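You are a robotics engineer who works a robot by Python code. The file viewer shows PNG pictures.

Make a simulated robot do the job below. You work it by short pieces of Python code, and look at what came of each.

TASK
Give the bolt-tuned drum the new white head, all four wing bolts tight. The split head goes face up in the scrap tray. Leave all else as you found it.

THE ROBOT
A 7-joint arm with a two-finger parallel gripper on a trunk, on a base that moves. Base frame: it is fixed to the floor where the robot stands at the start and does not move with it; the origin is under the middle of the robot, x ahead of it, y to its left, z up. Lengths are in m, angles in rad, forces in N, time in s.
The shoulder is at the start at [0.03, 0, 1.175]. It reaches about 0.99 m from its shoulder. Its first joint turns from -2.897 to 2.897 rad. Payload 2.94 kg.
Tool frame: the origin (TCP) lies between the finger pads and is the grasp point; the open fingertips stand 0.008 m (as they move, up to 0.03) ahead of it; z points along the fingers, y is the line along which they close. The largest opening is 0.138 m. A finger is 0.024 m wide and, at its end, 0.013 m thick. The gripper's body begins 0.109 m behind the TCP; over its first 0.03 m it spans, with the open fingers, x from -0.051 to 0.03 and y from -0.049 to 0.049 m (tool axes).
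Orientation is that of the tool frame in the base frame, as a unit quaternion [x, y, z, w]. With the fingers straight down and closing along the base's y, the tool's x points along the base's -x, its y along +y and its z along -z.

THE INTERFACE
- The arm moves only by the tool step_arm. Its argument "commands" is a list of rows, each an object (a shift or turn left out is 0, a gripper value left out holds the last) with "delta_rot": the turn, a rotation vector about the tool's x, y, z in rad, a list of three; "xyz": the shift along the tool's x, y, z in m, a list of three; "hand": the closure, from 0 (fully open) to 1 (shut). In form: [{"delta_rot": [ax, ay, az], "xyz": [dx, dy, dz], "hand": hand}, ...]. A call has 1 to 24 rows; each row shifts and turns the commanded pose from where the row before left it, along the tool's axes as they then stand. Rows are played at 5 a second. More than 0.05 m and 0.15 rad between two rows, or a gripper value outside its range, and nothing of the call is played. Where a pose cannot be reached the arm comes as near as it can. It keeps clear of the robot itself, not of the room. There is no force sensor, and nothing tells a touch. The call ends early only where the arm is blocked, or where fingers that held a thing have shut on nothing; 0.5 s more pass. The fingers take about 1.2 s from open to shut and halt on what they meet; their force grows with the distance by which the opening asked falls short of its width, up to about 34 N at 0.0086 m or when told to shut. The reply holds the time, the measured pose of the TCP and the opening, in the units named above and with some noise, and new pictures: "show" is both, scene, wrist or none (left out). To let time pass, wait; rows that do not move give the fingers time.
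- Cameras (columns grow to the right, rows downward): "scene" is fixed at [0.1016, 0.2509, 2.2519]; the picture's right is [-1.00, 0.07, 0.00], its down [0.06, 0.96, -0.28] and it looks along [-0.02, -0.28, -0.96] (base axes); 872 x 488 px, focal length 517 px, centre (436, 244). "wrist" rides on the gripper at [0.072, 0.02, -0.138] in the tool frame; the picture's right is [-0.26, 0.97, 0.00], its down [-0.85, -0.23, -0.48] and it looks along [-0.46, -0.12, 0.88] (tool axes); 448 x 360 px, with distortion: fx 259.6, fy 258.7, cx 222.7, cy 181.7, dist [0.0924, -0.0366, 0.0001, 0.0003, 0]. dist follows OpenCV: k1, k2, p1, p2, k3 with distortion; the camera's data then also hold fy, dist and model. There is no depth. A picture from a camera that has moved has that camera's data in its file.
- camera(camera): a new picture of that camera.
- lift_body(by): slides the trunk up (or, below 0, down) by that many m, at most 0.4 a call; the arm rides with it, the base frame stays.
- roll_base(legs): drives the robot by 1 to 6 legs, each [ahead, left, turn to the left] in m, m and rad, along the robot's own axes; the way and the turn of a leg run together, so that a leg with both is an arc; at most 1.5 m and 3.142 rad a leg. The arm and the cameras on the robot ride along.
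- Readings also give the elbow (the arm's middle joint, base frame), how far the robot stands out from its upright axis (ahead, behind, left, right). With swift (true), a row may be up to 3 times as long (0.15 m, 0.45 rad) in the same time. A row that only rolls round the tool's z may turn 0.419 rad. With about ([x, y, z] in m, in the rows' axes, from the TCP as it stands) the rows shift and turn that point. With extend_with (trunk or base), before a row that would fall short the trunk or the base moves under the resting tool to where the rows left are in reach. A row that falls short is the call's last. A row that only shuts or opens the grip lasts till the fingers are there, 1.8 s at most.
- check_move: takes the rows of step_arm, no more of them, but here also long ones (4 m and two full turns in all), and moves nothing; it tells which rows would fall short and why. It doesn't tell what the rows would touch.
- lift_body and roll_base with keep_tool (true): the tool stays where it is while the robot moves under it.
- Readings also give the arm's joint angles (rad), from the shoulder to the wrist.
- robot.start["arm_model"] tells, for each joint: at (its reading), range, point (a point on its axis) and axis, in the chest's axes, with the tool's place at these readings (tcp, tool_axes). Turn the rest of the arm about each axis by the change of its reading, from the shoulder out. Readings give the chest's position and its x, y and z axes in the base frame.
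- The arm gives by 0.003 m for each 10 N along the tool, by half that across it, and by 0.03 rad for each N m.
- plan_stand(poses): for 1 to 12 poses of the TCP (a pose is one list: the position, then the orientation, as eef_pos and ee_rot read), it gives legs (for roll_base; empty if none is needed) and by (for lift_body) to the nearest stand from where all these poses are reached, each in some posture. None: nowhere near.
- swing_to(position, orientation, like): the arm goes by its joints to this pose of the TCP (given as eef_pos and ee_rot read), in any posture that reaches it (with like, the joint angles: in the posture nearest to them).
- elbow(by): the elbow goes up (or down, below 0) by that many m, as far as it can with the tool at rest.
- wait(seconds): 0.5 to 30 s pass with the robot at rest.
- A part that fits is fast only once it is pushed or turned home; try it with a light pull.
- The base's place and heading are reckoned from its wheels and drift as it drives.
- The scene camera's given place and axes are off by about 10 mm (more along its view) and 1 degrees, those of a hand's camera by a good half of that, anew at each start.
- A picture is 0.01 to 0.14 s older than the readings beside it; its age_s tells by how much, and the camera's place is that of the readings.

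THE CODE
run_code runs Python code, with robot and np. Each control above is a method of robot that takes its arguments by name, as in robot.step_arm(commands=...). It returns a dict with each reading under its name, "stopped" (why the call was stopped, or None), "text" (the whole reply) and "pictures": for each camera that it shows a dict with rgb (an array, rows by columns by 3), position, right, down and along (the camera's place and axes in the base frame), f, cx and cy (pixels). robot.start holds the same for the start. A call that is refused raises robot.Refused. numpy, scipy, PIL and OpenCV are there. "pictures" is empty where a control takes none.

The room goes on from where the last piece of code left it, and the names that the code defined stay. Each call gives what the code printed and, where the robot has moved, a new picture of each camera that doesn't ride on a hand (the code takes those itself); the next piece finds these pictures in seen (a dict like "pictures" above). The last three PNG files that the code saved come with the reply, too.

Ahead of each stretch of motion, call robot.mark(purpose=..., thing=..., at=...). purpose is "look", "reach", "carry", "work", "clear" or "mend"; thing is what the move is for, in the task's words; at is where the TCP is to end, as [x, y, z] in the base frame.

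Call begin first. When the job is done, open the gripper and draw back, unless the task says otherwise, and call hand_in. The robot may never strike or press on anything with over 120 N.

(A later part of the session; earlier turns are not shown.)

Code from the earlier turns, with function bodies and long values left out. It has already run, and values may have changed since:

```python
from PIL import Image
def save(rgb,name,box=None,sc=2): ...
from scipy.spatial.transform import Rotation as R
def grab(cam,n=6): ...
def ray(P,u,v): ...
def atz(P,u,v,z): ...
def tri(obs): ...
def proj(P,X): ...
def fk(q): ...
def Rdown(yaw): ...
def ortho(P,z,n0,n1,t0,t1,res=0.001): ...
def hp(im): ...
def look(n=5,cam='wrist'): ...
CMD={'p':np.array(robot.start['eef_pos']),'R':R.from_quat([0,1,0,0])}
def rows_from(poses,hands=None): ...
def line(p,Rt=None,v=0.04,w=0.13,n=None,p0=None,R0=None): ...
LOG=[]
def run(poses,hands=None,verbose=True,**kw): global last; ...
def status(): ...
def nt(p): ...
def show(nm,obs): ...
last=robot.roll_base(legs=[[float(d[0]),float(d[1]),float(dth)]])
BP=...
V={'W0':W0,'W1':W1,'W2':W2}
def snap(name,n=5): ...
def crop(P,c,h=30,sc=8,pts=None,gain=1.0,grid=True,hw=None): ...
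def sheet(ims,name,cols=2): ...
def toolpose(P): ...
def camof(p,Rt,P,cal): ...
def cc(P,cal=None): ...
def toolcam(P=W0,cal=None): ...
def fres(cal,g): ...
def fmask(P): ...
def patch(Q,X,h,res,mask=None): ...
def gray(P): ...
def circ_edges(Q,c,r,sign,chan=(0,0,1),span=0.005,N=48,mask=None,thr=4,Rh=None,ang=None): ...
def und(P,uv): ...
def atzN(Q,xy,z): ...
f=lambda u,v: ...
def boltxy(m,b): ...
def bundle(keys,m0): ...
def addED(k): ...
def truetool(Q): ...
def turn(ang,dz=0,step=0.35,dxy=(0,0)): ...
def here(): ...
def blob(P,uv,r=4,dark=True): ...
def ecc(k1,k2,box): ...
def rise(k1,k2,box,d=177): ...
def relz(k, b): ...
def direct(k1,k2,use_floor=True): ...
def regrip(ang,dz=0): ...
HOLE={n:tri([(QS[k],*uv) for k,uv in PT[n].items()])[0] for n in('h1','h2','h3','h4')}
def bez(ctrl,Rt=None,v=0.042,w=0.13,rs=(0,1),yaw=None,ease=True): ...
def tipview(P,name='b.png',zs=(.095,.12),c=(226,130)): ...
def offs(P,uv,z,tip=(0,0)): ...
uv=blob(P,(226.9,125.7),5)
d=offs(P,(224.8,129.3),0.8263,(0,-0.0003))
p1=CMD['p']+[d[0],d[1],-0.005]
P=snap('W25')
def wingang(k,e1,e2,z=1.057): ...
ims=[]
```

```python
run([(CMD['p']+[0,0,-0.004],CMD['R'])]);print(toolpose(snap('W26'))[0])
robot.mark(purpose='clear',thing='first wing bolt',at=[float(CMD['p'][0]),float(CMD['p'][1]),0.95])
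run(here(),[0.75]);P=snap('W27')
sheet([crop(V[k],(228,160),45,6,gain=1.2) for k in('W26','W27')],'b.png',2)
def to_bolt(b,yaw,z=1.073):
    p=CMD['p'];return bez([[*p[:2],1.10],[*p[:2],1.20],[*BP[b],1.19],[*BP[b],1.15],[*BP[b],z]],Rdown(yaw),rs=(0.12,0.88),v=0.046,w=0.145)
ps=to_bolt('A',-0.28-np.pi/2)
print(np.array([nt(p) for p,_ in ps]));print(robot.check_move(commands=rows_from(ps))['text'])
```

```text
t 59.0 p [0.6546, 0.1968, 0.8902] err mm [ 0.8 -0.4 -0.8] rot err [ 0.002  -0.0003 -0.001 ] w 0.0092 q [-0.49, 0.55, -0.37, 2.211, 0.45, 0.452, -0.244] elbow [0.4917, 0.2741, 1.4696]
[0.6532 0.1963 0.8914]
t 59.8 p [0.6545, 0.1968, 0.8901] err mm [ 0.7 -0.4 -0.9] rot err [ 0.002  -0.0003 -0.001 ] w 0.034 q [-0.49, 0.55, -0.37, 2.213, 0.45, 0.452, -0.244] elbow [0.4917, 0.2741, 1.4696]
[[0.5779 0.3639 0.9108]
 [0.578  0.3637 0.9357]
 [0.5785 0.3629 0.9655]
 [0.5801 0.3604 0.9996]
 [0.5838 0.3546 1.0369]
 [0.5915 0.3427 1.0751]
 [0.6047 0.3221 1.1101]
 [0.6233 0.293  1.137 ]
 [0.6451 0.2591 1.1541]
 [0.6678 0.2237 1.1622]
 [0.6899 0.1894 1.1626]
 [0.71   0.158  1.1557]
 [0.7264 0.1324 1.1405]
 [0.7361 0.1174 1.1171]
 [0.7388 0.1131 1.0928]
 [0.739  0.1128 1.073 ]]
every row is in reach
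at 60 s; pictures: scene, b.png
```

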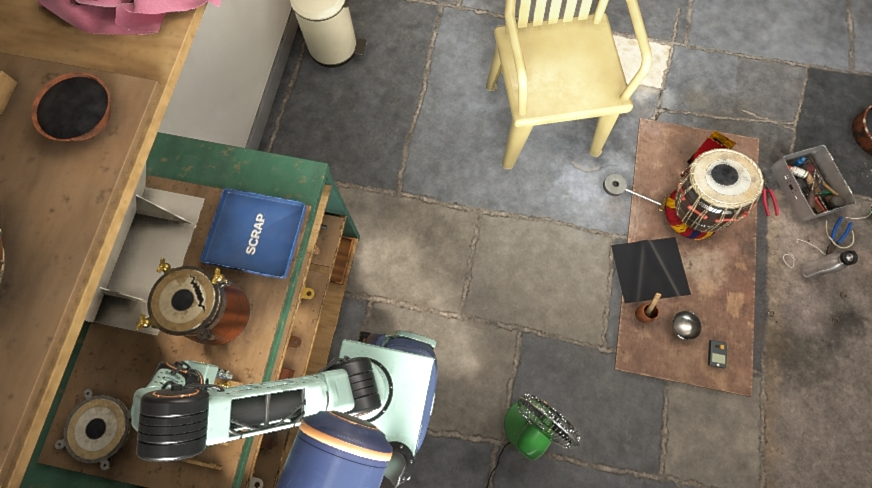

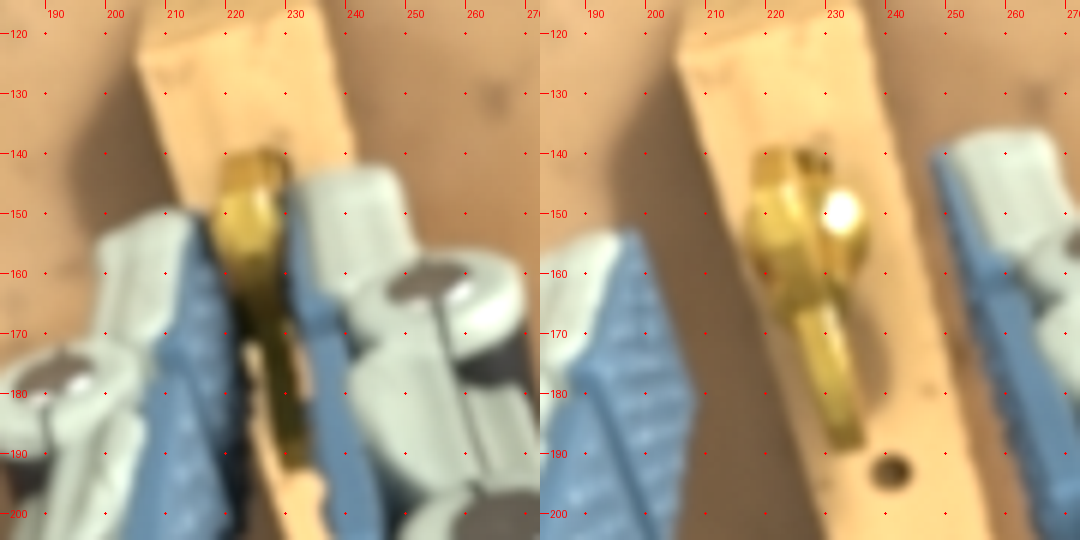

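```python
def wingview(P,name='b.png',zs=(0.022,0.039)): sheet([crop(P,(228,162),40,11,proj(toolcam(),[[0,0,z] for z in zs]),gain=1.15)],name,1)
robot.mark(purpose='reach',thing='second wing bolt',at=[*map(float,BP['A']),1.072])
run(ps,[0.75]*4+[0.68]*(len(ps)-4));P=snap('A0');wingview(P);save(P['rgb'],'a.png',None,2);print(relz('A0','A'),toolpose(P)[0],(toolpose(P)[1]*CMD['R'].inv()).as_rotvec())
```

```text
t 63.5 p [0.7447, -0.0881, 1.0729] err mm [ 2.3 -0.4 -0.1] rot err [-0.0012  0.0016  0.0034] w 0.0444 q [-0.182, 0.764, -0.86, 1.356, 0.578, 1.279, 0.864] elbow [0.5385, 0.1889, 1.4162]
[ 1.46 -0.17 39.95] [ 0.7428 -0.0879  1.0741] [-0.0009  0.0012  0.0013]
at 63 s; pictures: scene, b.png, a.png
```

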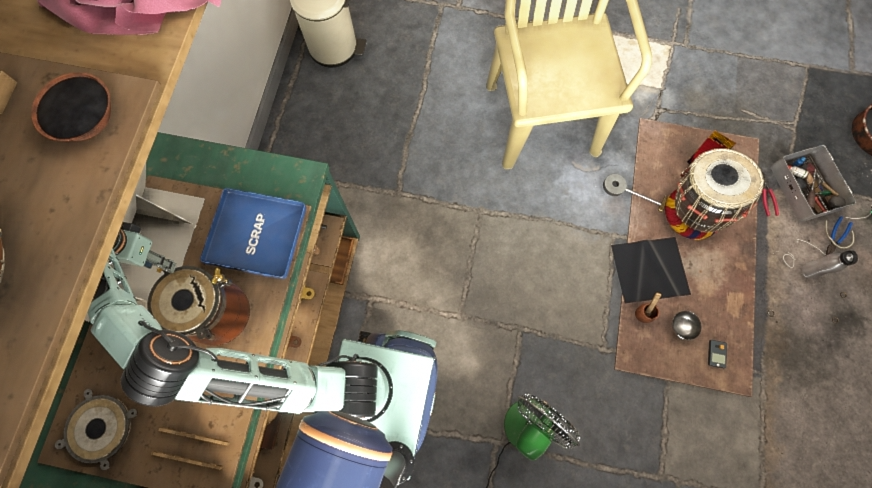

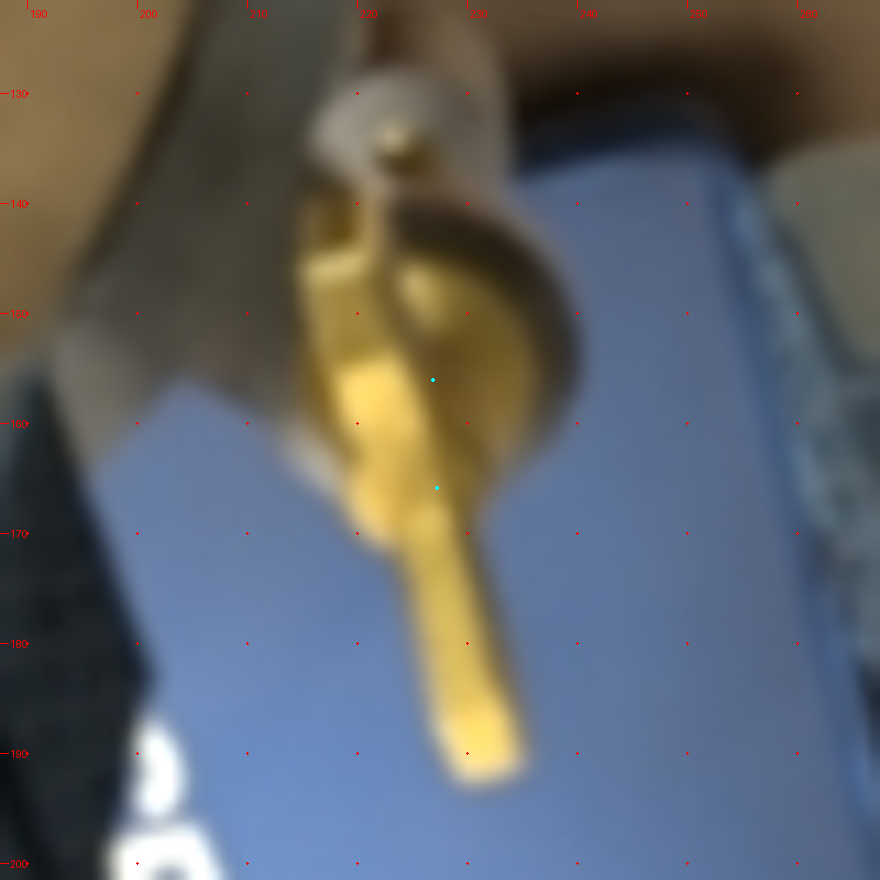

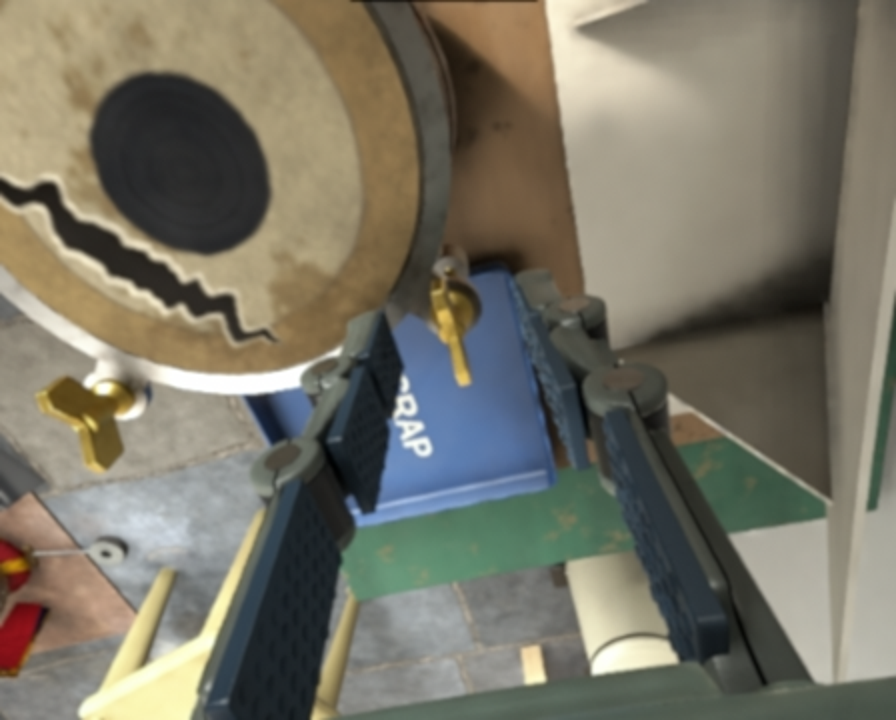

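```python
print(last['text'])
for a in(4.1,4.3,4.5):
    print(a,robot.check_move(commands=[{'delta_rot':[0,0,-a/2]}]*2+[{'delta_rot':[0,0,2*np.pi/3]}]*3)['text'])
```

```text
time_s: 63.5
eef_pos: [0.7447, -0.0881, 1.0729]
ee_rot: [0.798, 0.603, -0.001, 0.0]
grip_width: 0.0444
joint angles: [-0.182, 0.764, -0.86, 1.356, 0.578, 1.279, 0.864]
elbow: [0.5385, 0.1889, 1.4162]
joints allow a turn about the tool's z of: [2.443, -4.363]
trunk travel left (down, up): [-0.395, 0.059]
robot x, y, heading: [0.2516, 0.2465, -0.285]
stands out: [0.619, 0.283, 0.283, 0.283]
chest position: [0.2493, 0.2504, 1.1747]
chest axes: [[0.9597, -0.2809, 0.0], [0.2809, 0.9597, 0.0], [0.0, 0.0, 1.0]]
4.1 every row is in reach
4.3 every row is in reach
4.5 every row is in reach
at 63 s; pictures: scene
```

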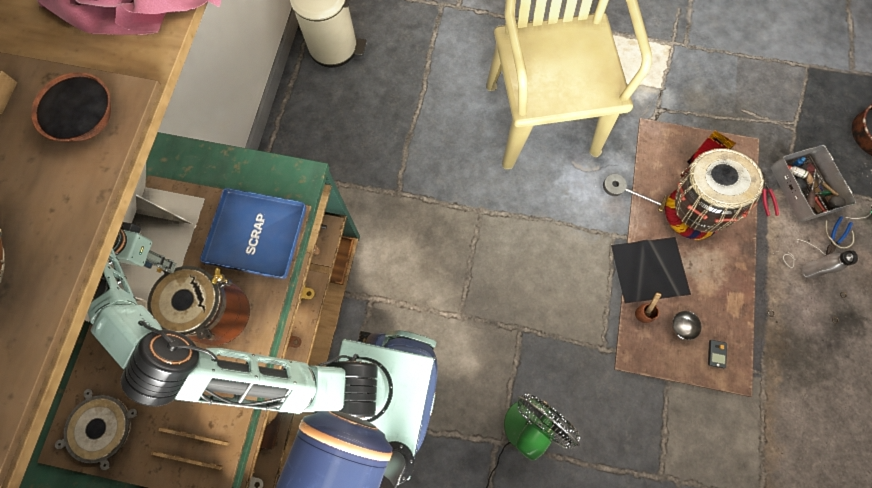

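```python
PITCH=0.00125
def sane(tol=0.004,rt=0.03):
    e=np.array(last['eef_pos'])-CMD['p'];er=(R.from_quat(last['ee_rot'])*CMD['R'].inv()).as_rotvec()
    return np.abs(e).max()<tol and np.abs(er).max()<rt and 0.006<last['grip_width']<0.013
def regrip(ang,dz=0):
    back=turn(ang,dz,0.40)
    return run(here()+back+[back[-1]],[0.62]+[None]*len(back)+[1.0])
def unscrew(b,name,corr,first=4.3):
    pc=CMD['p']+corr
    if not(run([(pc,CMD['R'])]*2,[0.8,1.0]) and sane()):return False
    snap(b+'1')
    robot.mark(purpose='work',thing=name,at=[float(pc[0]),float(pc[1]),float(pc[2]+0.008)])
    if not(run(turn(first,PITCH*first/6.283,0.36)) and sane()):return False
    snap(b+'2')
    for i in range(3):
        if not(regrip(-2*np.pi) and sane()):return False
        if not(run(turn(2*np.pi,PITCH,0.40)) and sane()):return False
        snap(b+str(3+i))
    if not(regrip(-2*np.pi) and sane()):return False
    snap(b+'6')
    run(turn(np.pi,0.003,0.40));snap(b+'7')
    for i in range(1,8):print(i,np.round((toolpose(V[b+str(i)])[0]-V[b+str(i)]['cmd']['p'])*1e3,1))
    return True
print(unscrew('A','second wing bolt',np.array([-0.0013,0.0002,-0.0018])))
P=look();save(P['rgb'],'a.png',None,2);wingview(P)
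```

```text
t 64.3 p [0.7418, -0.088, 1.0718] err mm [ 0.7 -0.5  0.6] rot err [-0.0028  0.0004  0.0006] w 0.0089 q [-0.183, 0.761, -0.86, 1.368, 0.579, 1.269, 0.86] elbow [0.5382, 0.189, 1.4219]
t 67.3 p [0.7413, -0.0872, 1.0728] err mm [0.2 0.3 0.7] rot err [0.0014 0.0038 0.0008] w 0.0094 q [0.422, 0.613, 0.138, 1.367, -0.086, 1.173, -3.009] elbow [0.4594, 0.0944, 1.4507]
t 72.4 p [0.7415, -0.0877, 1.073] err mm [ 0.4 -0.2  0.9] rot err [ 0.0019 -0.0007  0.0008] w 0.0094 q [-0.302, 0.901, -1.148, 1.368, 0.817, 1.382, 2.709] elbow [0.5679, 0.2147, 1.3858]
t 76.0 p [0.7418, -0.0872, 1.0732] err mm [ 0.7  0.3 -0.1] rot err [-0.0032 -0.0031  0.0008] w 0.0094 q [0.445, 0.607, 0.173, 1.372, -0.106, 1.168, -2.997] elbow [0.4567, 0.0904, 1.4511]
t 81.4 p [0.742, -0.0882, 1.0747] err mm [ 0.9 -0.7  1.4] rot err [ 0.0032  0.0031 -0.0036] w 0.0094 q [-0.298, 0.901, -1.148, 1.36, 0.813, 1.389, 2.716] elbow [0.5699, 0.2135, 1.3875]
t 85.0 p [0.7411, -0.0887, 1.0752] err mm [-0.  -1.2  0.6] rot err [ 0.0012 -0.0026  0.0008] w 0.0094 q [0.424, 0.607, 0.14, 1.363, -0.086, 1.176, -3.009] elbow [0.4602, 0.0905, 1.45]
t 90.8 p [0.7411, -0.0888, 1.0753] err mm [-0.  -1.3  0.7] rot err [ 0.     -0.     -0.0036] w 0.0094 q [-0.3, 0.894, -1.148, 1.36, 0.808, 1.389, 2.716] elbow [0.5676, 0.2133, 1.3879]
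t 94.5 p [0.7416, -0.0886, 1.0762] err mm [ 0.5 -1.1  0.4] rot err [ 0.0012 -0.0026  0.0027] w 0.0094 q [0.428, 0.604, 0.143, 1.367, -0.086, 1.175, -3.012] elbow [0.4578, 0.0915, 1.4523]
t 99.6 p [0.7413, -0.0883, 1.0763] err mm [ 0.2 -0.8  0.5] rot err [ 0.0005 -0.0044 -0.0055] w 0.0092 q [-0.295, 0.878, -1.129, 1.365, 0.792, 1.379, 2.723] elbow [0.5663, 0.2148, 1.3939]
t 101.8 p [0.7411, -0.089, 1.0817] err mm [-0.  -1.5  2.9] rot err [ 0.0019 -0.0007  0.0046] w 0.0092 q [0.023, 0.646, -0.494, 1.354, 0.309, 1.218, -0.134] elbow [0.5045, 0.1535, 1.4458]
1 [ 1.4 -0.2  1.5]
2 [ 0.6 -0.2  0.8]
3 [ 0.8 -0.6  1.4]
4 [-0.3 -2.   2.9]
5 [-1.1 -1.1  2.1]
6 [-0.4 -0.2  3.2]
7 [-0.6 -2.7  4.6]
True
at 102 s; pictures: scene, a.png, b.png
```

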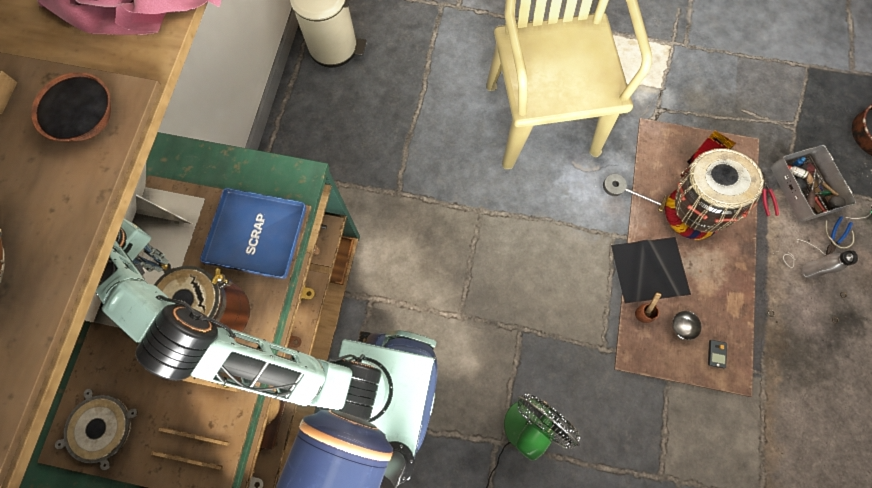

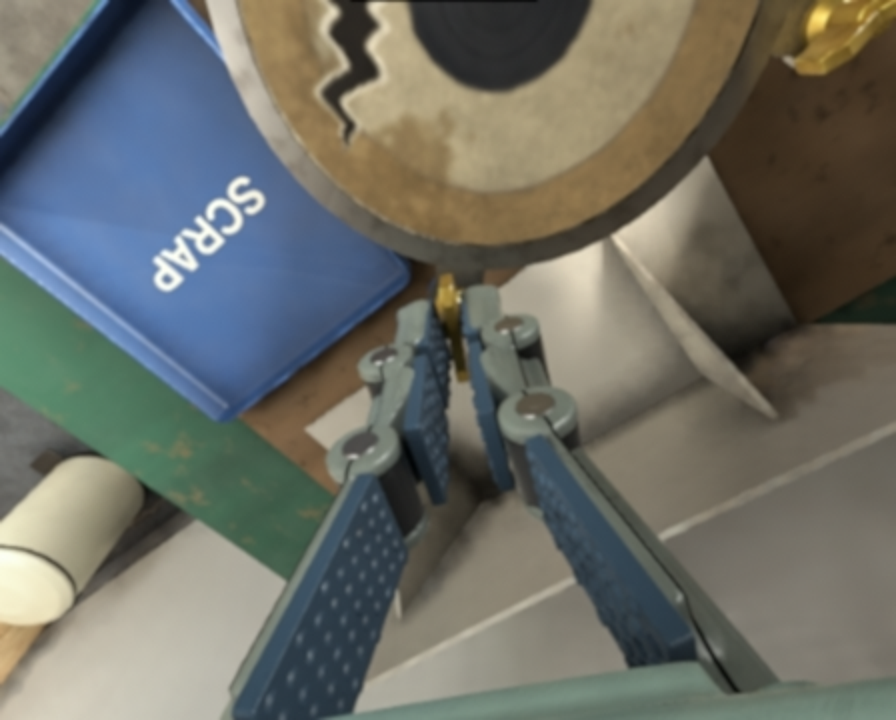

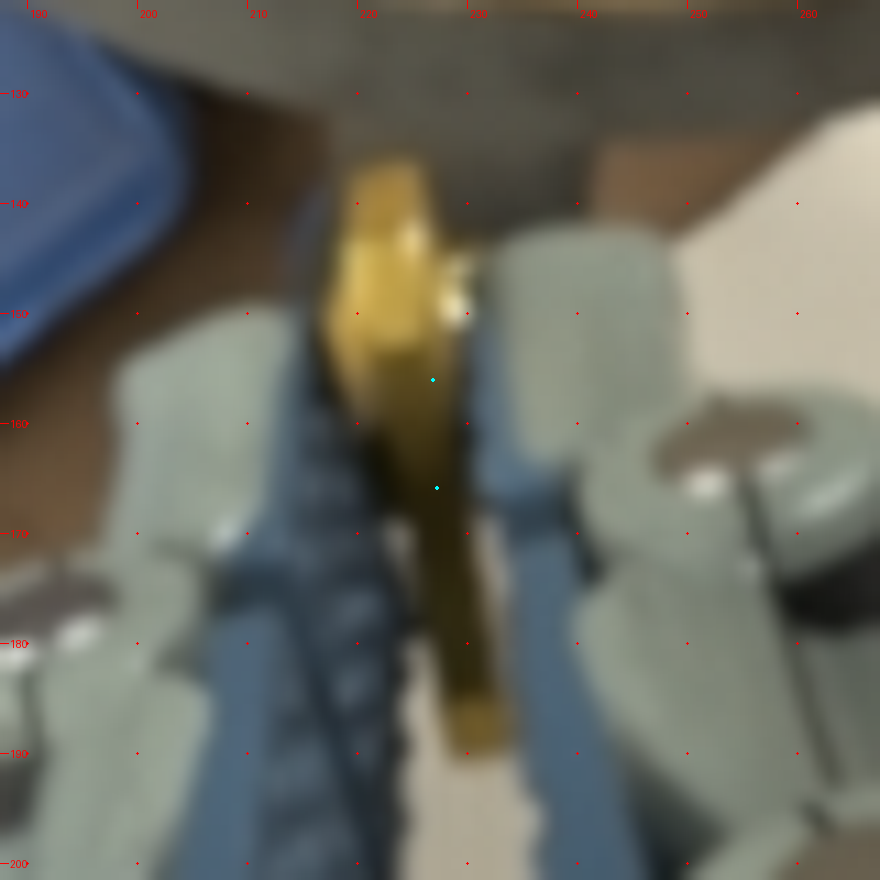

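```python
def to_rack(b,name,hn):
    h=HOLE[hn]
    robot.mark(purpose='carry',thing=name,at=[float(h[0]),float(h[1]),0.887])
    z0=last['eef_pos'][2]
    run(line(CMD['p']+[0,0,0.006]))
    if last['eef_pos'][2]-z0<0.0042 or np.linalg.norm(np.array(last['eef_pos'][:2])-CMD['p'][:2])>0.0035: print('held?');return None
    p=CMD['p'];up=line([*p[:2],1.135],v=0.02);sv=dict(CMD);CMD['p']=up[-1][0]
    ps=bez([[*p[:2],1.195],[*h[:2],1.21],[*h[:2],1.18],[*h[:2],1.08],[*h[:2],0.947]] if b in 'AB' else [[*p[:2],1.16],[*h[:2],1.17],[*h[:2],1.10],[*h[:2],0.947]],Rdown(-0.28));CMD.update(sv)
    run(up+ps);P=snap(b+'8');return P
P=to_rack('A','second wing bolt','h3')
if P: save(P['rgb'],'a.png',None,2.5);tipview(P);print(toolpose(P)[0])
```

```text
t 102.4 p [0.7404, -0.089, 1.0878] err mm [-0.7 -1.5  3. ] rot err [ 0.     -0.      0.0008] w 0.0092 q [0.023, 0.642, -0.497, 1.346, 0.307, 1.23, -0.129] elbow [0.5018, 0.1515, 1.4453]
t 106.6 p [0.7509, 0.1677, 0.9489] err mm [ 1.4 -2.6  1.9] rot err [ 0.0028  0.0057 -0.001 ] w 0.0092 q [-0.38, 0.59, -0.316, 1.85, 0.257, 0.747, -0.08] elbow [0.5054, 0.2492, 1.4542]
[0.7494 0.1692 0.9493]
at 107 s; pictures: scene, a.png, b.png
```

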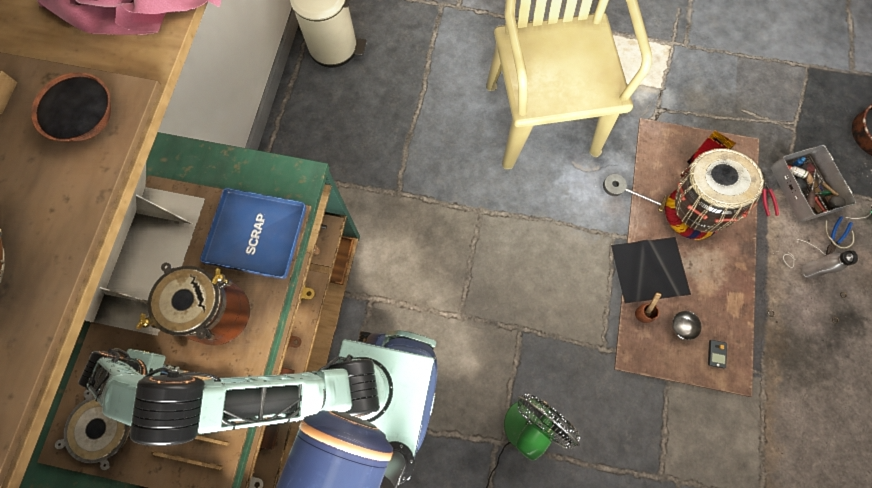

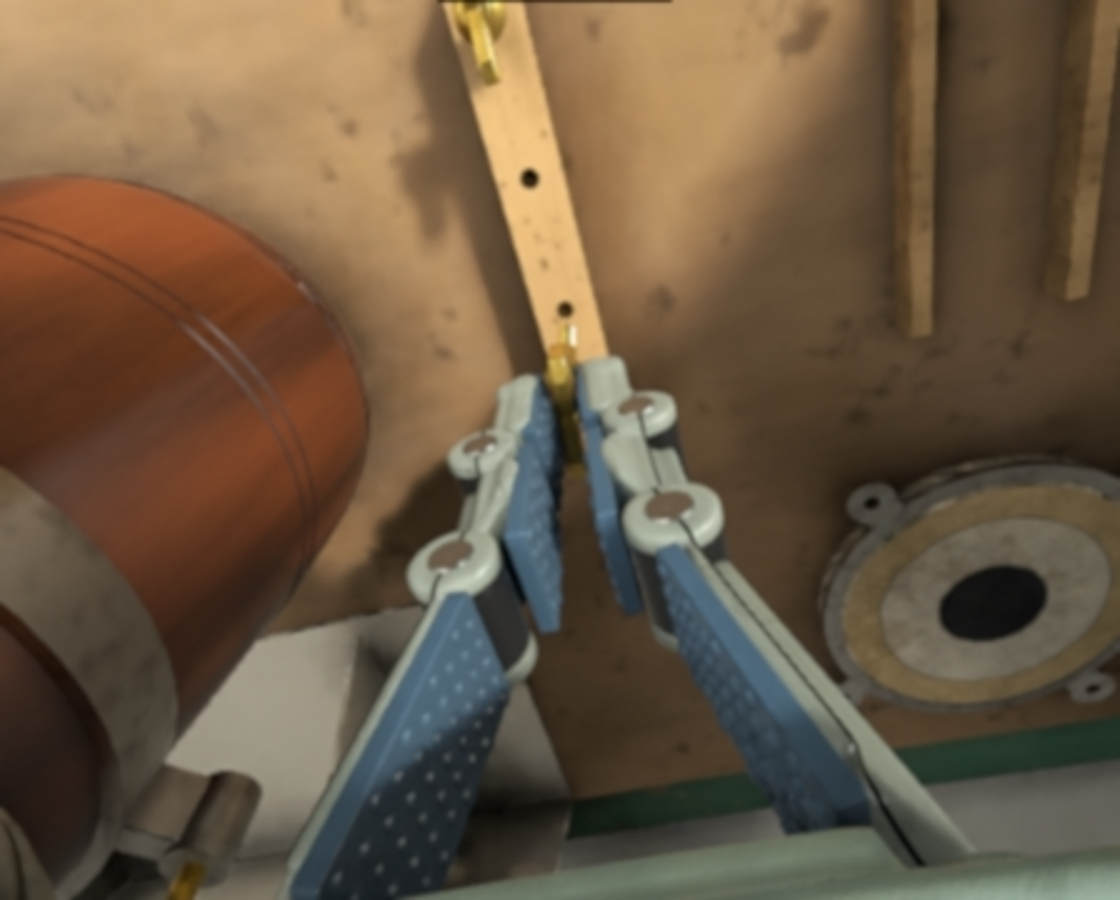

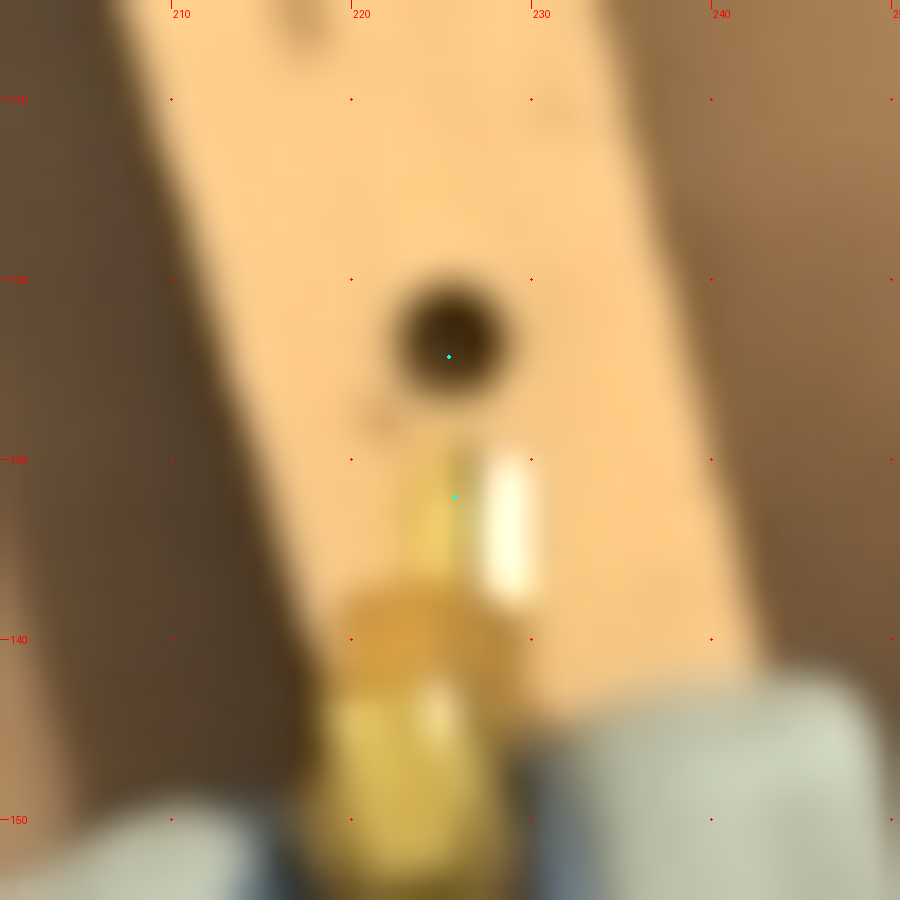

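```python
RACKP={}
def into_rack(b,name,P,uv0,tip):
    uv=blob(P,uv0,5);d=offs(P,uv,0.8263,tip);print(uv,d*1e3)
    p1=CMD['p']+[d[0],d[1],-0.012]
    run([(p1,CMD['R'])]+line([*p1[:2],0.914],p0=p1,v=0.007));P=snap(b+'9')
    if last['eef_pos'][2]>CMD['p'][2]+0.004: print('blocked');tipview(P);return False
    run(line([*p1[:2],0.886],v=0.01));P=snap(b+'10');print(toolpose(P)[0])
    if last['eef_pos'][2]>CMD['p'][2]+0.005: print('blocked');tipview(P);return False
    robot.mark(purpose='clear',thing=name,at=[float(p1[0]),float(p1[1]),0.95])
    run(here(),[0.75]);snap(b+'11');RACKP[b]=CMD['p'].copy()
    sheet([crop(V[b+k],(228,160),45,5,gain=1.1) for k in('9','10','11')],'b.png',3);return True
RACKP['C']=V['W27']['cmd']['p'].copy()
into_rack('A','second wing bolt',P,(225.6,123.4),(0.0006,0.0006))
save(np.clip(V['A11']['rgb']*1.5,0,255),'a.png',(300,130,448,330),6)
```

```text
(np.float64(225.68044670599804), np.float64(123.43207351268946)) [  0.3618  -0.4634 -27.9803]
t 107.8 p [0.7498, 0.1687, 0.9166] err mm [-0.  -1.1  2.6] rot err [-0.0003 -0.002   0.001 ] w 0.0092 q [-0.361, 0.646, -0.288, 1.869, 0.281, 0.665, -0.099] elbow [0.5197, 0.2497, 1.4442]
t 108.8 p [0.7498, 0.1687, 0.8882] err mm [-0.  -1.1  2.2] rot err [-0.     0.    -0.001] w 0.0092 q [-0.34, 0.703, -0.265, 1.864, 0.3, 0.613, -0.113] elbow [0.5358, 0.2473, 1.4257]
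[0.7491 0.1696 0.8883]
t 109.5 p [0.7498, 0.1687, 0.8883] err mm [-0.  -1.1  2.3] rot err [-0.0003 -0.002  -0.001 ] w 0.0341 q [-0.34, 0.703, -0.265, 1.864, 0.3, 0.611, -0.115] elbow [0.5358, 0.2473, 1.4257]
at 110 s; pictures: scene, b.png, a.png
```

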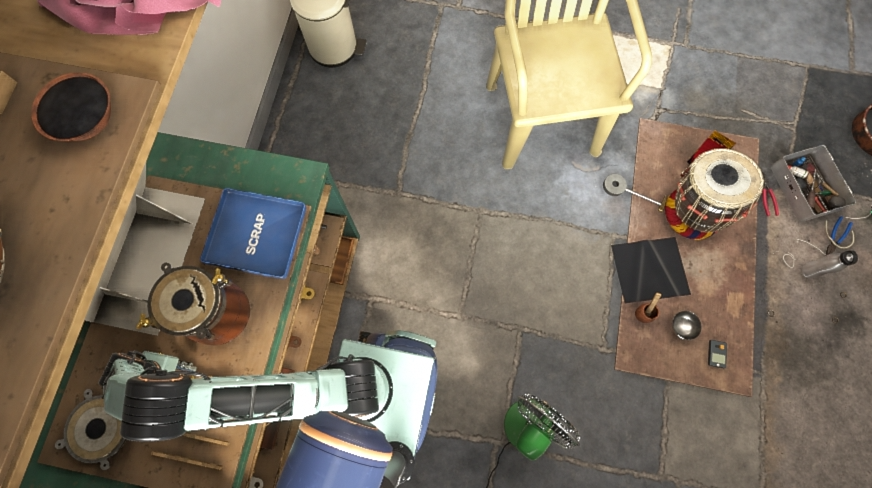

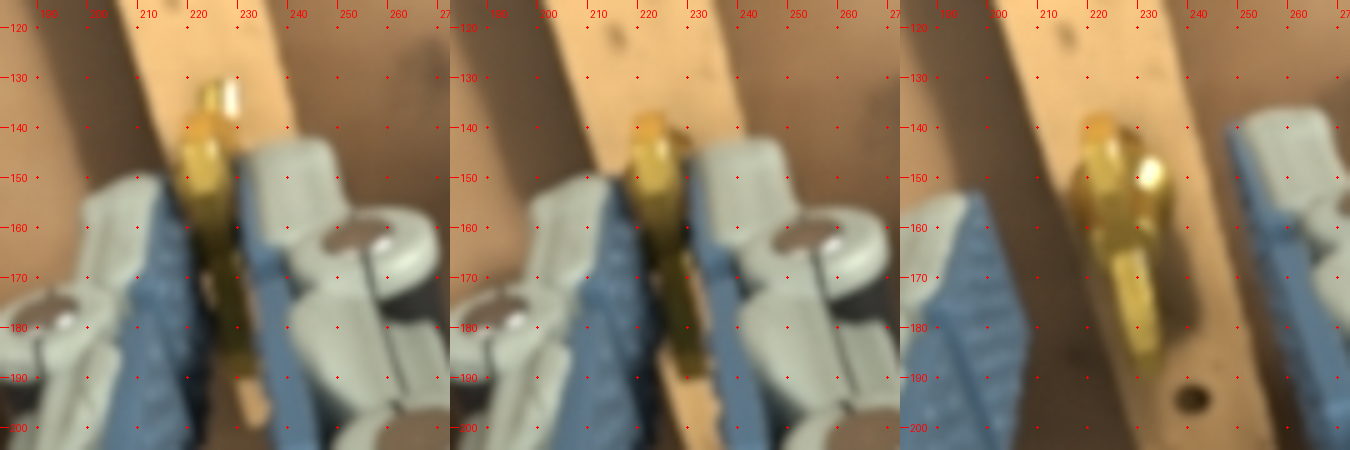

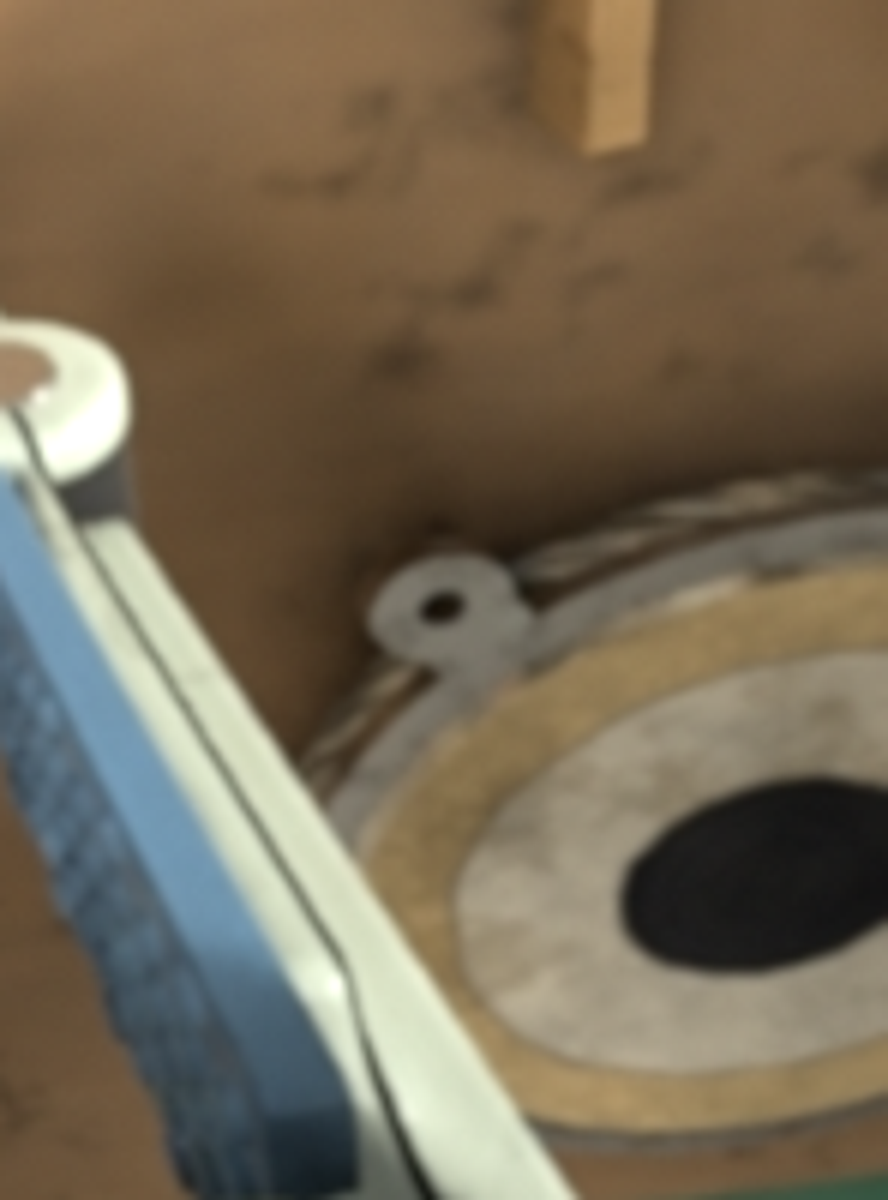

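```python
def reach_bolt(b,name):
    ps=to_bolt(b,-0.28-np.pi/2,1.072);t=robot.check_move(commands=rows_from(ps))['text'];print(t)
    if 'every row' not in t:return
    robot.mark(purpose='reach',thing=name,at=[*map(float,BP[b]),1.072])
    run(ps,[0.75]*4+[0.68]*(len(ps)-4));P=snap(b+'0');wingview(P);save(P['rgb'],'a.png',None,2);print(relz(b+'0',b),toolpose(P)[0],(toolpose(P)[1]*CMD['R'].inv()).as_rotvec())
    for a in(4.1,4.3,4.5):
        print(a,robot.check_move(commands=[{'delta_rot':[0,0,-a/2]}]*2+[{'delta_rot':[0,0,2*np.pi/3]}]*3)['text'])
reach_bolt('B','third wing bolt')
```

```text
every row is in reach
t 113.1 p [0.6071, -0.0525, 1.0739] err mm [-2.1 -3.   1.9] rot err [ 0.0012 -0.0016 -0.001 ] w 0.0439 q [-0.227, 0.372, -0.808, 1.883, 0.314, 1.021, 0.852] elbow [0.4307, 0.2087, 1.5003]
[-0.42 -0.61 40.95] [ 0.6082 -0.0508  1.0733] [ 0.0042 -0.0014 -0.0016]
4.1 every row is in reach
4.3 every row is in reach
4.5 every row is in reach
at 113 s; pictures: scene, b.png, a.png
```

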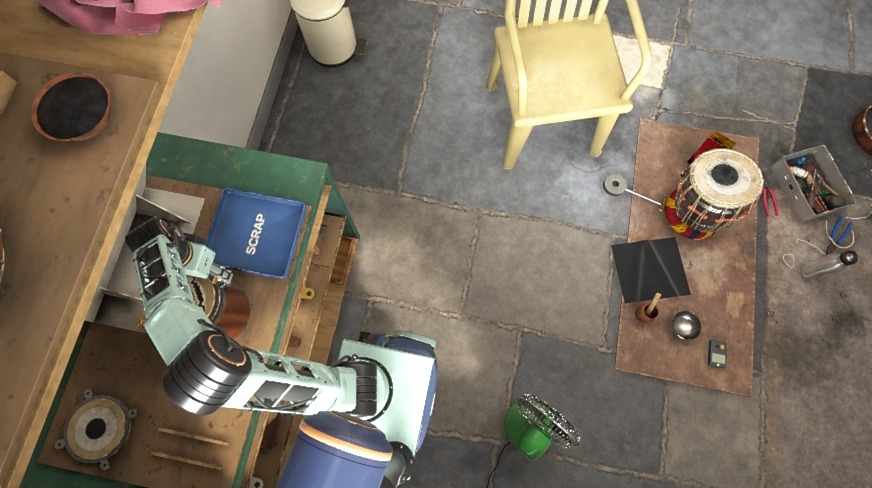

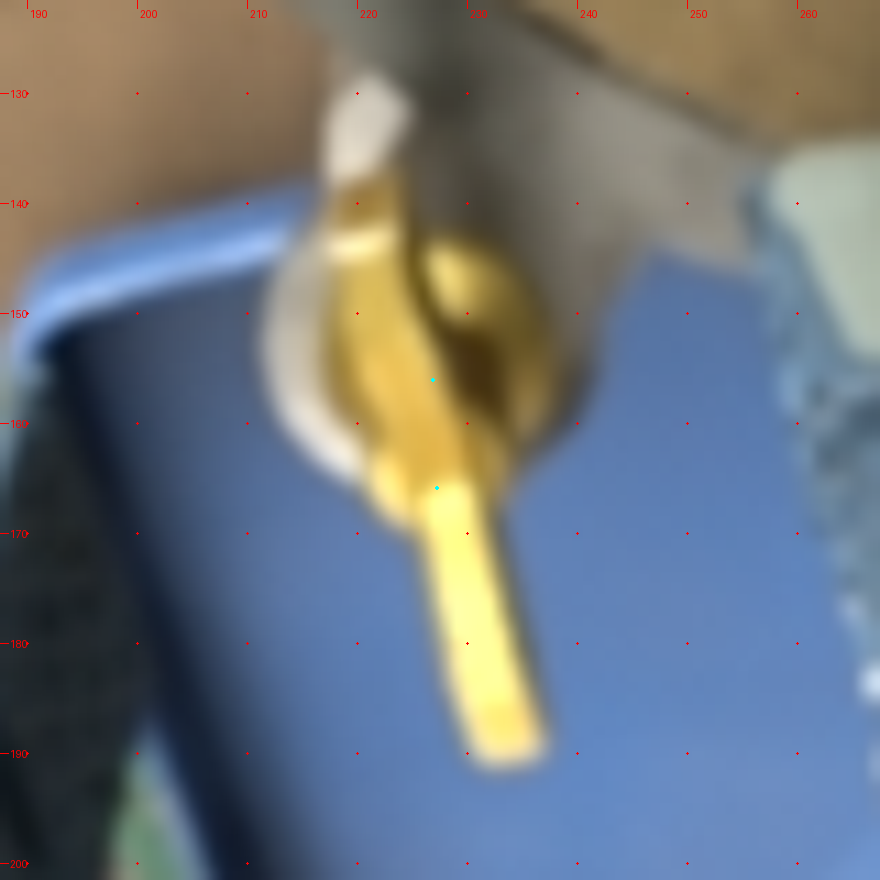

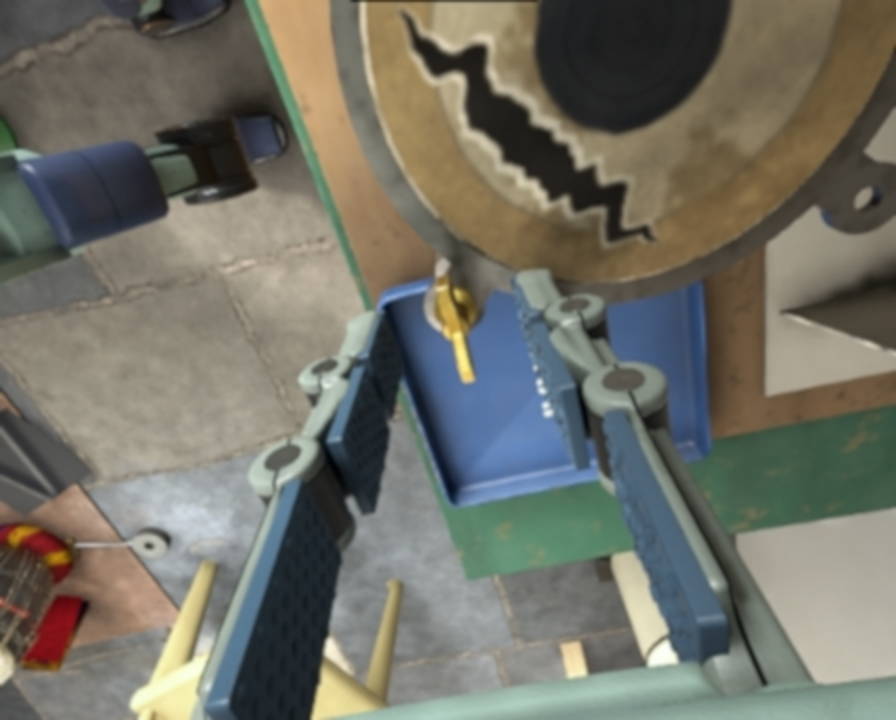

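```python
P=None
if unscrew('B','third wing bolt',np.array([0.0006,0.0007,-0.0022]),4.3):
    P=to_rack('B','third wing bolt','h2')
if P: save(P['rgb'],'a.png',None,2);tipview(P);print(toolpose(P)[0])
```

```text
t 113.9 p [0.6087, -0.0501, 1.0721] err mm [-1.1 -1.3  2.3] rot err [ 0.0016  0.0012 -0.001 ] w 0.0091 q [-0.229, 0.374, -0.806, 1.883, 0.316, 1.019, 0.853] elbow [0.4314, 0.2076, 1.5014]
t 117.2 p [0.6094, -0.049, 1.0716] err mm [-0.4 -0.2  0.9] rot err [0.    0.    0.009] w 0.0098 q [0.874, 0.314, 0.52, 1.883, -0.187, 0.991, -3.012] elbow [0.3497, 0.1214, 1.5094]
t 122.3 p [0.6097, -0.0509, 1.0743] err mm [-0.1 -2.1  3.6] rot err [-0.0007 -0.0019 -0.0055] w 0.0098 q [0.031, 0.305, -0.482, 1.883, 0.171, 0.99, 2.965] elbow [0.3997, 0.1871, 1.5077]
t 126.2 p [0.6085, -0.0507, 1.076] err mm [-1.3 -1.9  4.1] rot err [-0.0026 -0.0012  0.0046] w 0.0098 q [0.869, 0.307, 0.511, 1.883, -0.18, 0.993, -3.018] elbow [0.3493, 0.123, 1.5074]
at 126 s; pictures: scene
```

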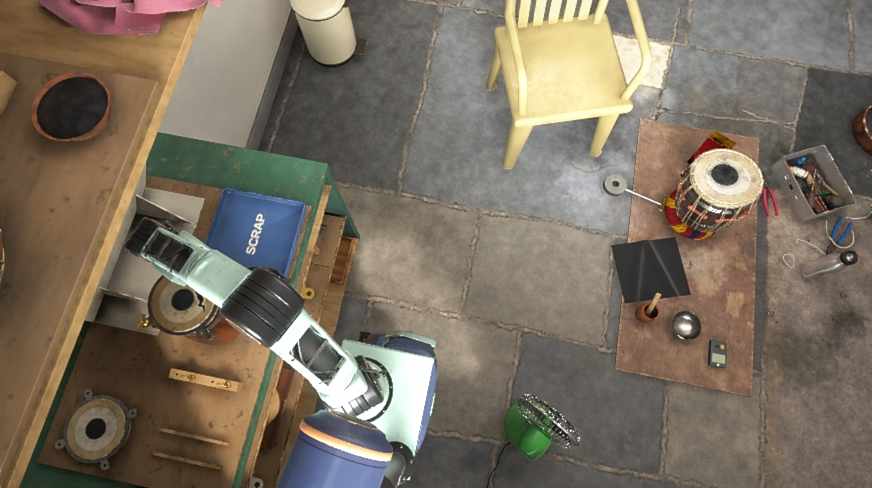

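```python
P=snap('B3')
for k in('B1','B2','B3'):print(k,relz(k,'B'),np.round((toolpose(V[k])[0]-V[k]['cmd']['p'])*1e3,1))
sheet([crop(V[k],(228,160),45,5,gain=1.2) for k in('B1','B2','B3')],'b.png',3)
print([(l[1]['time_s'],l[1]['chest position'][2],round((l[1]['eef_pos'][2]-l[0]['p'][2])*1e3,1)) for l in LOG])
```

```text
B1 [ 0.68  0.52 39.59] [-0.7 -0.3  2.5]
B2 [ 0.71 -0.4  39.12] [-1.2 -1.6  2.5]
B3 [ 0.96 -0.66 41.81] [-0.  -2.5  3.9]
[(2.7, 1.1753, np.float64(1.4)), (8.7, 1.1731, np.float64(-1.4)), (10.4, 1.1731, np.float64(-1.2)), (11.4, 1.173, np.float64(-1.5)), (12.2, 1.1729, np.float64(-2.7)), (13.7, 1.1744, np.float64(-2.5)), (15.9, 1.1744, np.float64(-2.9)), (21.7, 1.1742, np.float64(-2.0)), (23.9, 1.1747, np.float64(-0.6)), (25.9, 1.1741, np.float64(-2.6)), (31.0, 1.1747, np.float64(0.8)), (33.1, 1.1747, np.float64(-1.7)), (35.1, 1.1739, np.float64(-4.5)), (40.3, 1.1745, np.float64(0.3)), (42.6, 1.1744, np.float64(-0.1)), (44.6, 1.1747, np.float64(-3.3)), (49.4, 1.174, np.float64(0.4)), (51.5, 1.1745, np.float64(0.9)), (52.0, 1.1745, np.float64(0.3)), (53.2, 1.1745, np.float64(1.9)), (55.5, 1.175, np.float64(1.4)), (56.2, 1.175, np.float64(1.0)), (57.1, 1.175, np.float64(-0.1)), (57.8, 1.175, np.float64(1.9)), (58.4, 1.175, np.float64(0.1)), (59.0, 1.175, np.float64(-0.8)), (59.8, 1.175, np.float64(-0.9)), (63.5, 1.1747, np.float64(-0.1)), (64.3, 1.1747, np.float64(0.6)), (67.3, 1.1751, np.float64(0.7)), (72.4, 1.1753, np.float64(0.9)), (76.0, 1.1749, np.float64(-0.1)), (81.4, 1.1758, np.float64(1.4)), (85.0, 1.1753, np.float64(0.6)), (90.8, 1.1736, np.float64(0.7)), (94.5, 1.1739, np.float64(0.4)), (99.6, 1.174, np.float64(0.5)), (101.8, 1.1741, np.float64(2.9)), (102.4, 1.174, np.float64(3.0)), (106.6, 1.1742, np.float64(1.9)), (107.8, 1.1742, np.float64(2.6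)), (108.8, 1.1742, np.float64(2.2)), (109.5, 1.1742, np.float64(2.3)), (113.1, 1.1735, np.float64(1.9)), (113.9, 1.1746, np.float64(2.3)), (117.2, 1.175, np.float64(0.9)), (122.3, 1.1751, np.float64(3.6)), (126.2, 1.1748, np.float64(4.1))]
at 126 s; pictures: b.png
```

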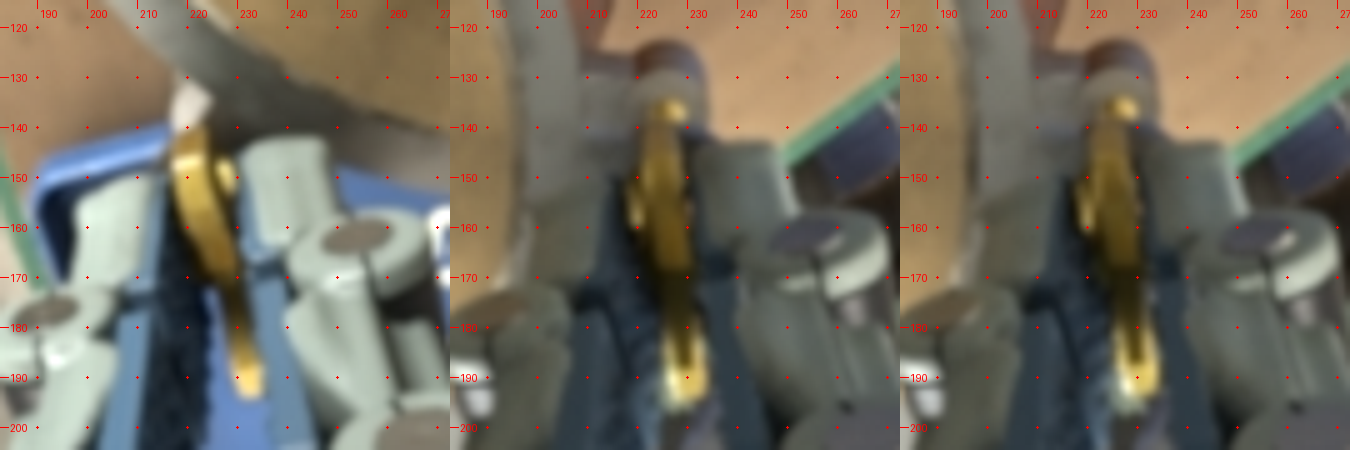

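```python
def sync(g=0.7,rot=0.3):
    P=robot.camera(camera='wrist')['pictures']['wrist'];p,Rt=toolpose(P)
    e=0.5*(p+np.array(last['eef_pos'])+[0,0,0.0005])-CMD['p'];CMD['p']=CMD['p']+g*e
    er=0.5*((Rt*CMD['R'].inv()).as_rotvec()+(R.from_quat(last['ee_rot'])*CMD['R'].inv()).as_rotvec());CMD['R']=R.from_rotvec(rot*er)*CMD['R']
def unscrew_rest(b,done,i0):
    for i in range(i0,4):
        sync(0.7,0)
        if not(regrip(-2*np.pi,float(np.clip(1.072+PITCH*done-CMD['p'][2],-.002,.002))) and sane()):return False
        if i<3:
            if not(run(turn(2*np.pi,PITCH,0.40)) and sane()):return False
            done+=1
        snap(b+str(3+i))
    run(turn(np.pi,0.003,0.40));snap(b+'7');sync()
    return True
def unscrew(b,name,corr,first=4.3):
    sync();pc=CMD['p']+corr
    if not(run([(pc,CMD['R'])]*2,[0.8,1.0]) and sane()):return False
    snap(b+'1')
    robot.mark(purpose='work',thing=name,at=[float(pc[0]),float(pc[1]),float(pc[2]+0.008)])
    if not(run(turn(first,PITCH*first/6.283,0.36)) and sane()):return False
    snap(b+'2')
    return unscrew_rest(b,first/6.283,0)
sync(0.8,0);P=None
if unscrew_rest('B',1.68,1):
    P=to_rack('B','third wing bolt','h2')
if P: save(P['rgb'],'a.png',None,2);tipview(P);print(toolpose(P)[0])
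```

```text
t 131.5 p [0.6096, -0.0516, 1.0726] err mm [ 0.4 -0.7 -1.5] rot err [-0.0005  0.0044  0.0008] w 0.0098 q [0.021, 0.312, -0.492, 1.88, 0.171, 0.993, 2.962] elbow [0.4049, 0.1847, 1.5108]
t 135.2 p [0.6103, -0.0513, 1.0729] err mm [ 1.1 -0.4 -2.5] rot err [-0.0075  0.0027  0.0008] w 0.0098 q [0.859, 0.309, 0.503, 1.881, -0.183, 0.993, -3.009] elbow [0.3474, 0.1251, 1.5072]
t 140.3 p [0.6094, -0.0515, 1.0774] err mm [-0.4 -0.2  2. ] rot err [ 0.0019 -0.0007  0.0008] w 0.0098 q [0.038, 0.304, -0.471, 1.876, 0.162, 1.0, 2.971] elbow [0.4004, 0.1836, 1.5057]
t 144.0 p [0.6092, -0.0512, 1.078] err mm [-0.6  0.1  1.4] rot err [-0.0056  0.002   0.0046] w 0.0092 q [0.859, 0.302, 0.501, 1.878, -0.178, 1.002, -3.019] elbow [0.3471, 0.1257, 1.51]
t 149.3 p [0.6097, -0.0503, 1.0767] err mm [0.4 1.  0.1] rot err [ 0.0026  0.0012 -0.0055] w 0.0092 q [0.037, 0.304, -0.475, 1.876, 0.162, 1.0, 2.974] elbow [0.4063, 0.1808, 1.5094]
t 151.4 p [0.6089, -0.0501, 1.0809] err mm [-0.4  1.2  1.3] rot err [-0.0026 -0.0012  0.0071] w 0.0092 q [0.471, 0.267, 0.038, 1.876, -0.01, 0.997, -0.028] elbow [0.3742, 0.1561, 1.5143]
t 152.1 p [0.6094, -0.0512, 1.0857] err mm [ 0.8 -0.4 -1.5] rot err [-0.0002 -0.0013  0.003 ] w 0.0092 q [0.469, 0.26, 0.037, 1.866, -0.01, 1.012, -0.024] elbow [0.373, 0.1568, 1.5146]
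t 156.1 p [0.7007, 0.1829, 0.9477] err mm [-0.5 -1.1  0.7] rot err [-0.0014  0.0042 -0.001 ] w 0.0092 q [0.051, 0.48, 0.241, 2.039, -0.19, 0.646, 0.314] elbow [0.4649, 0.1864, 1.479]
[0.7    0.1837 0.9477]
at 156 s; pictures: scene, a.png, b.png
```

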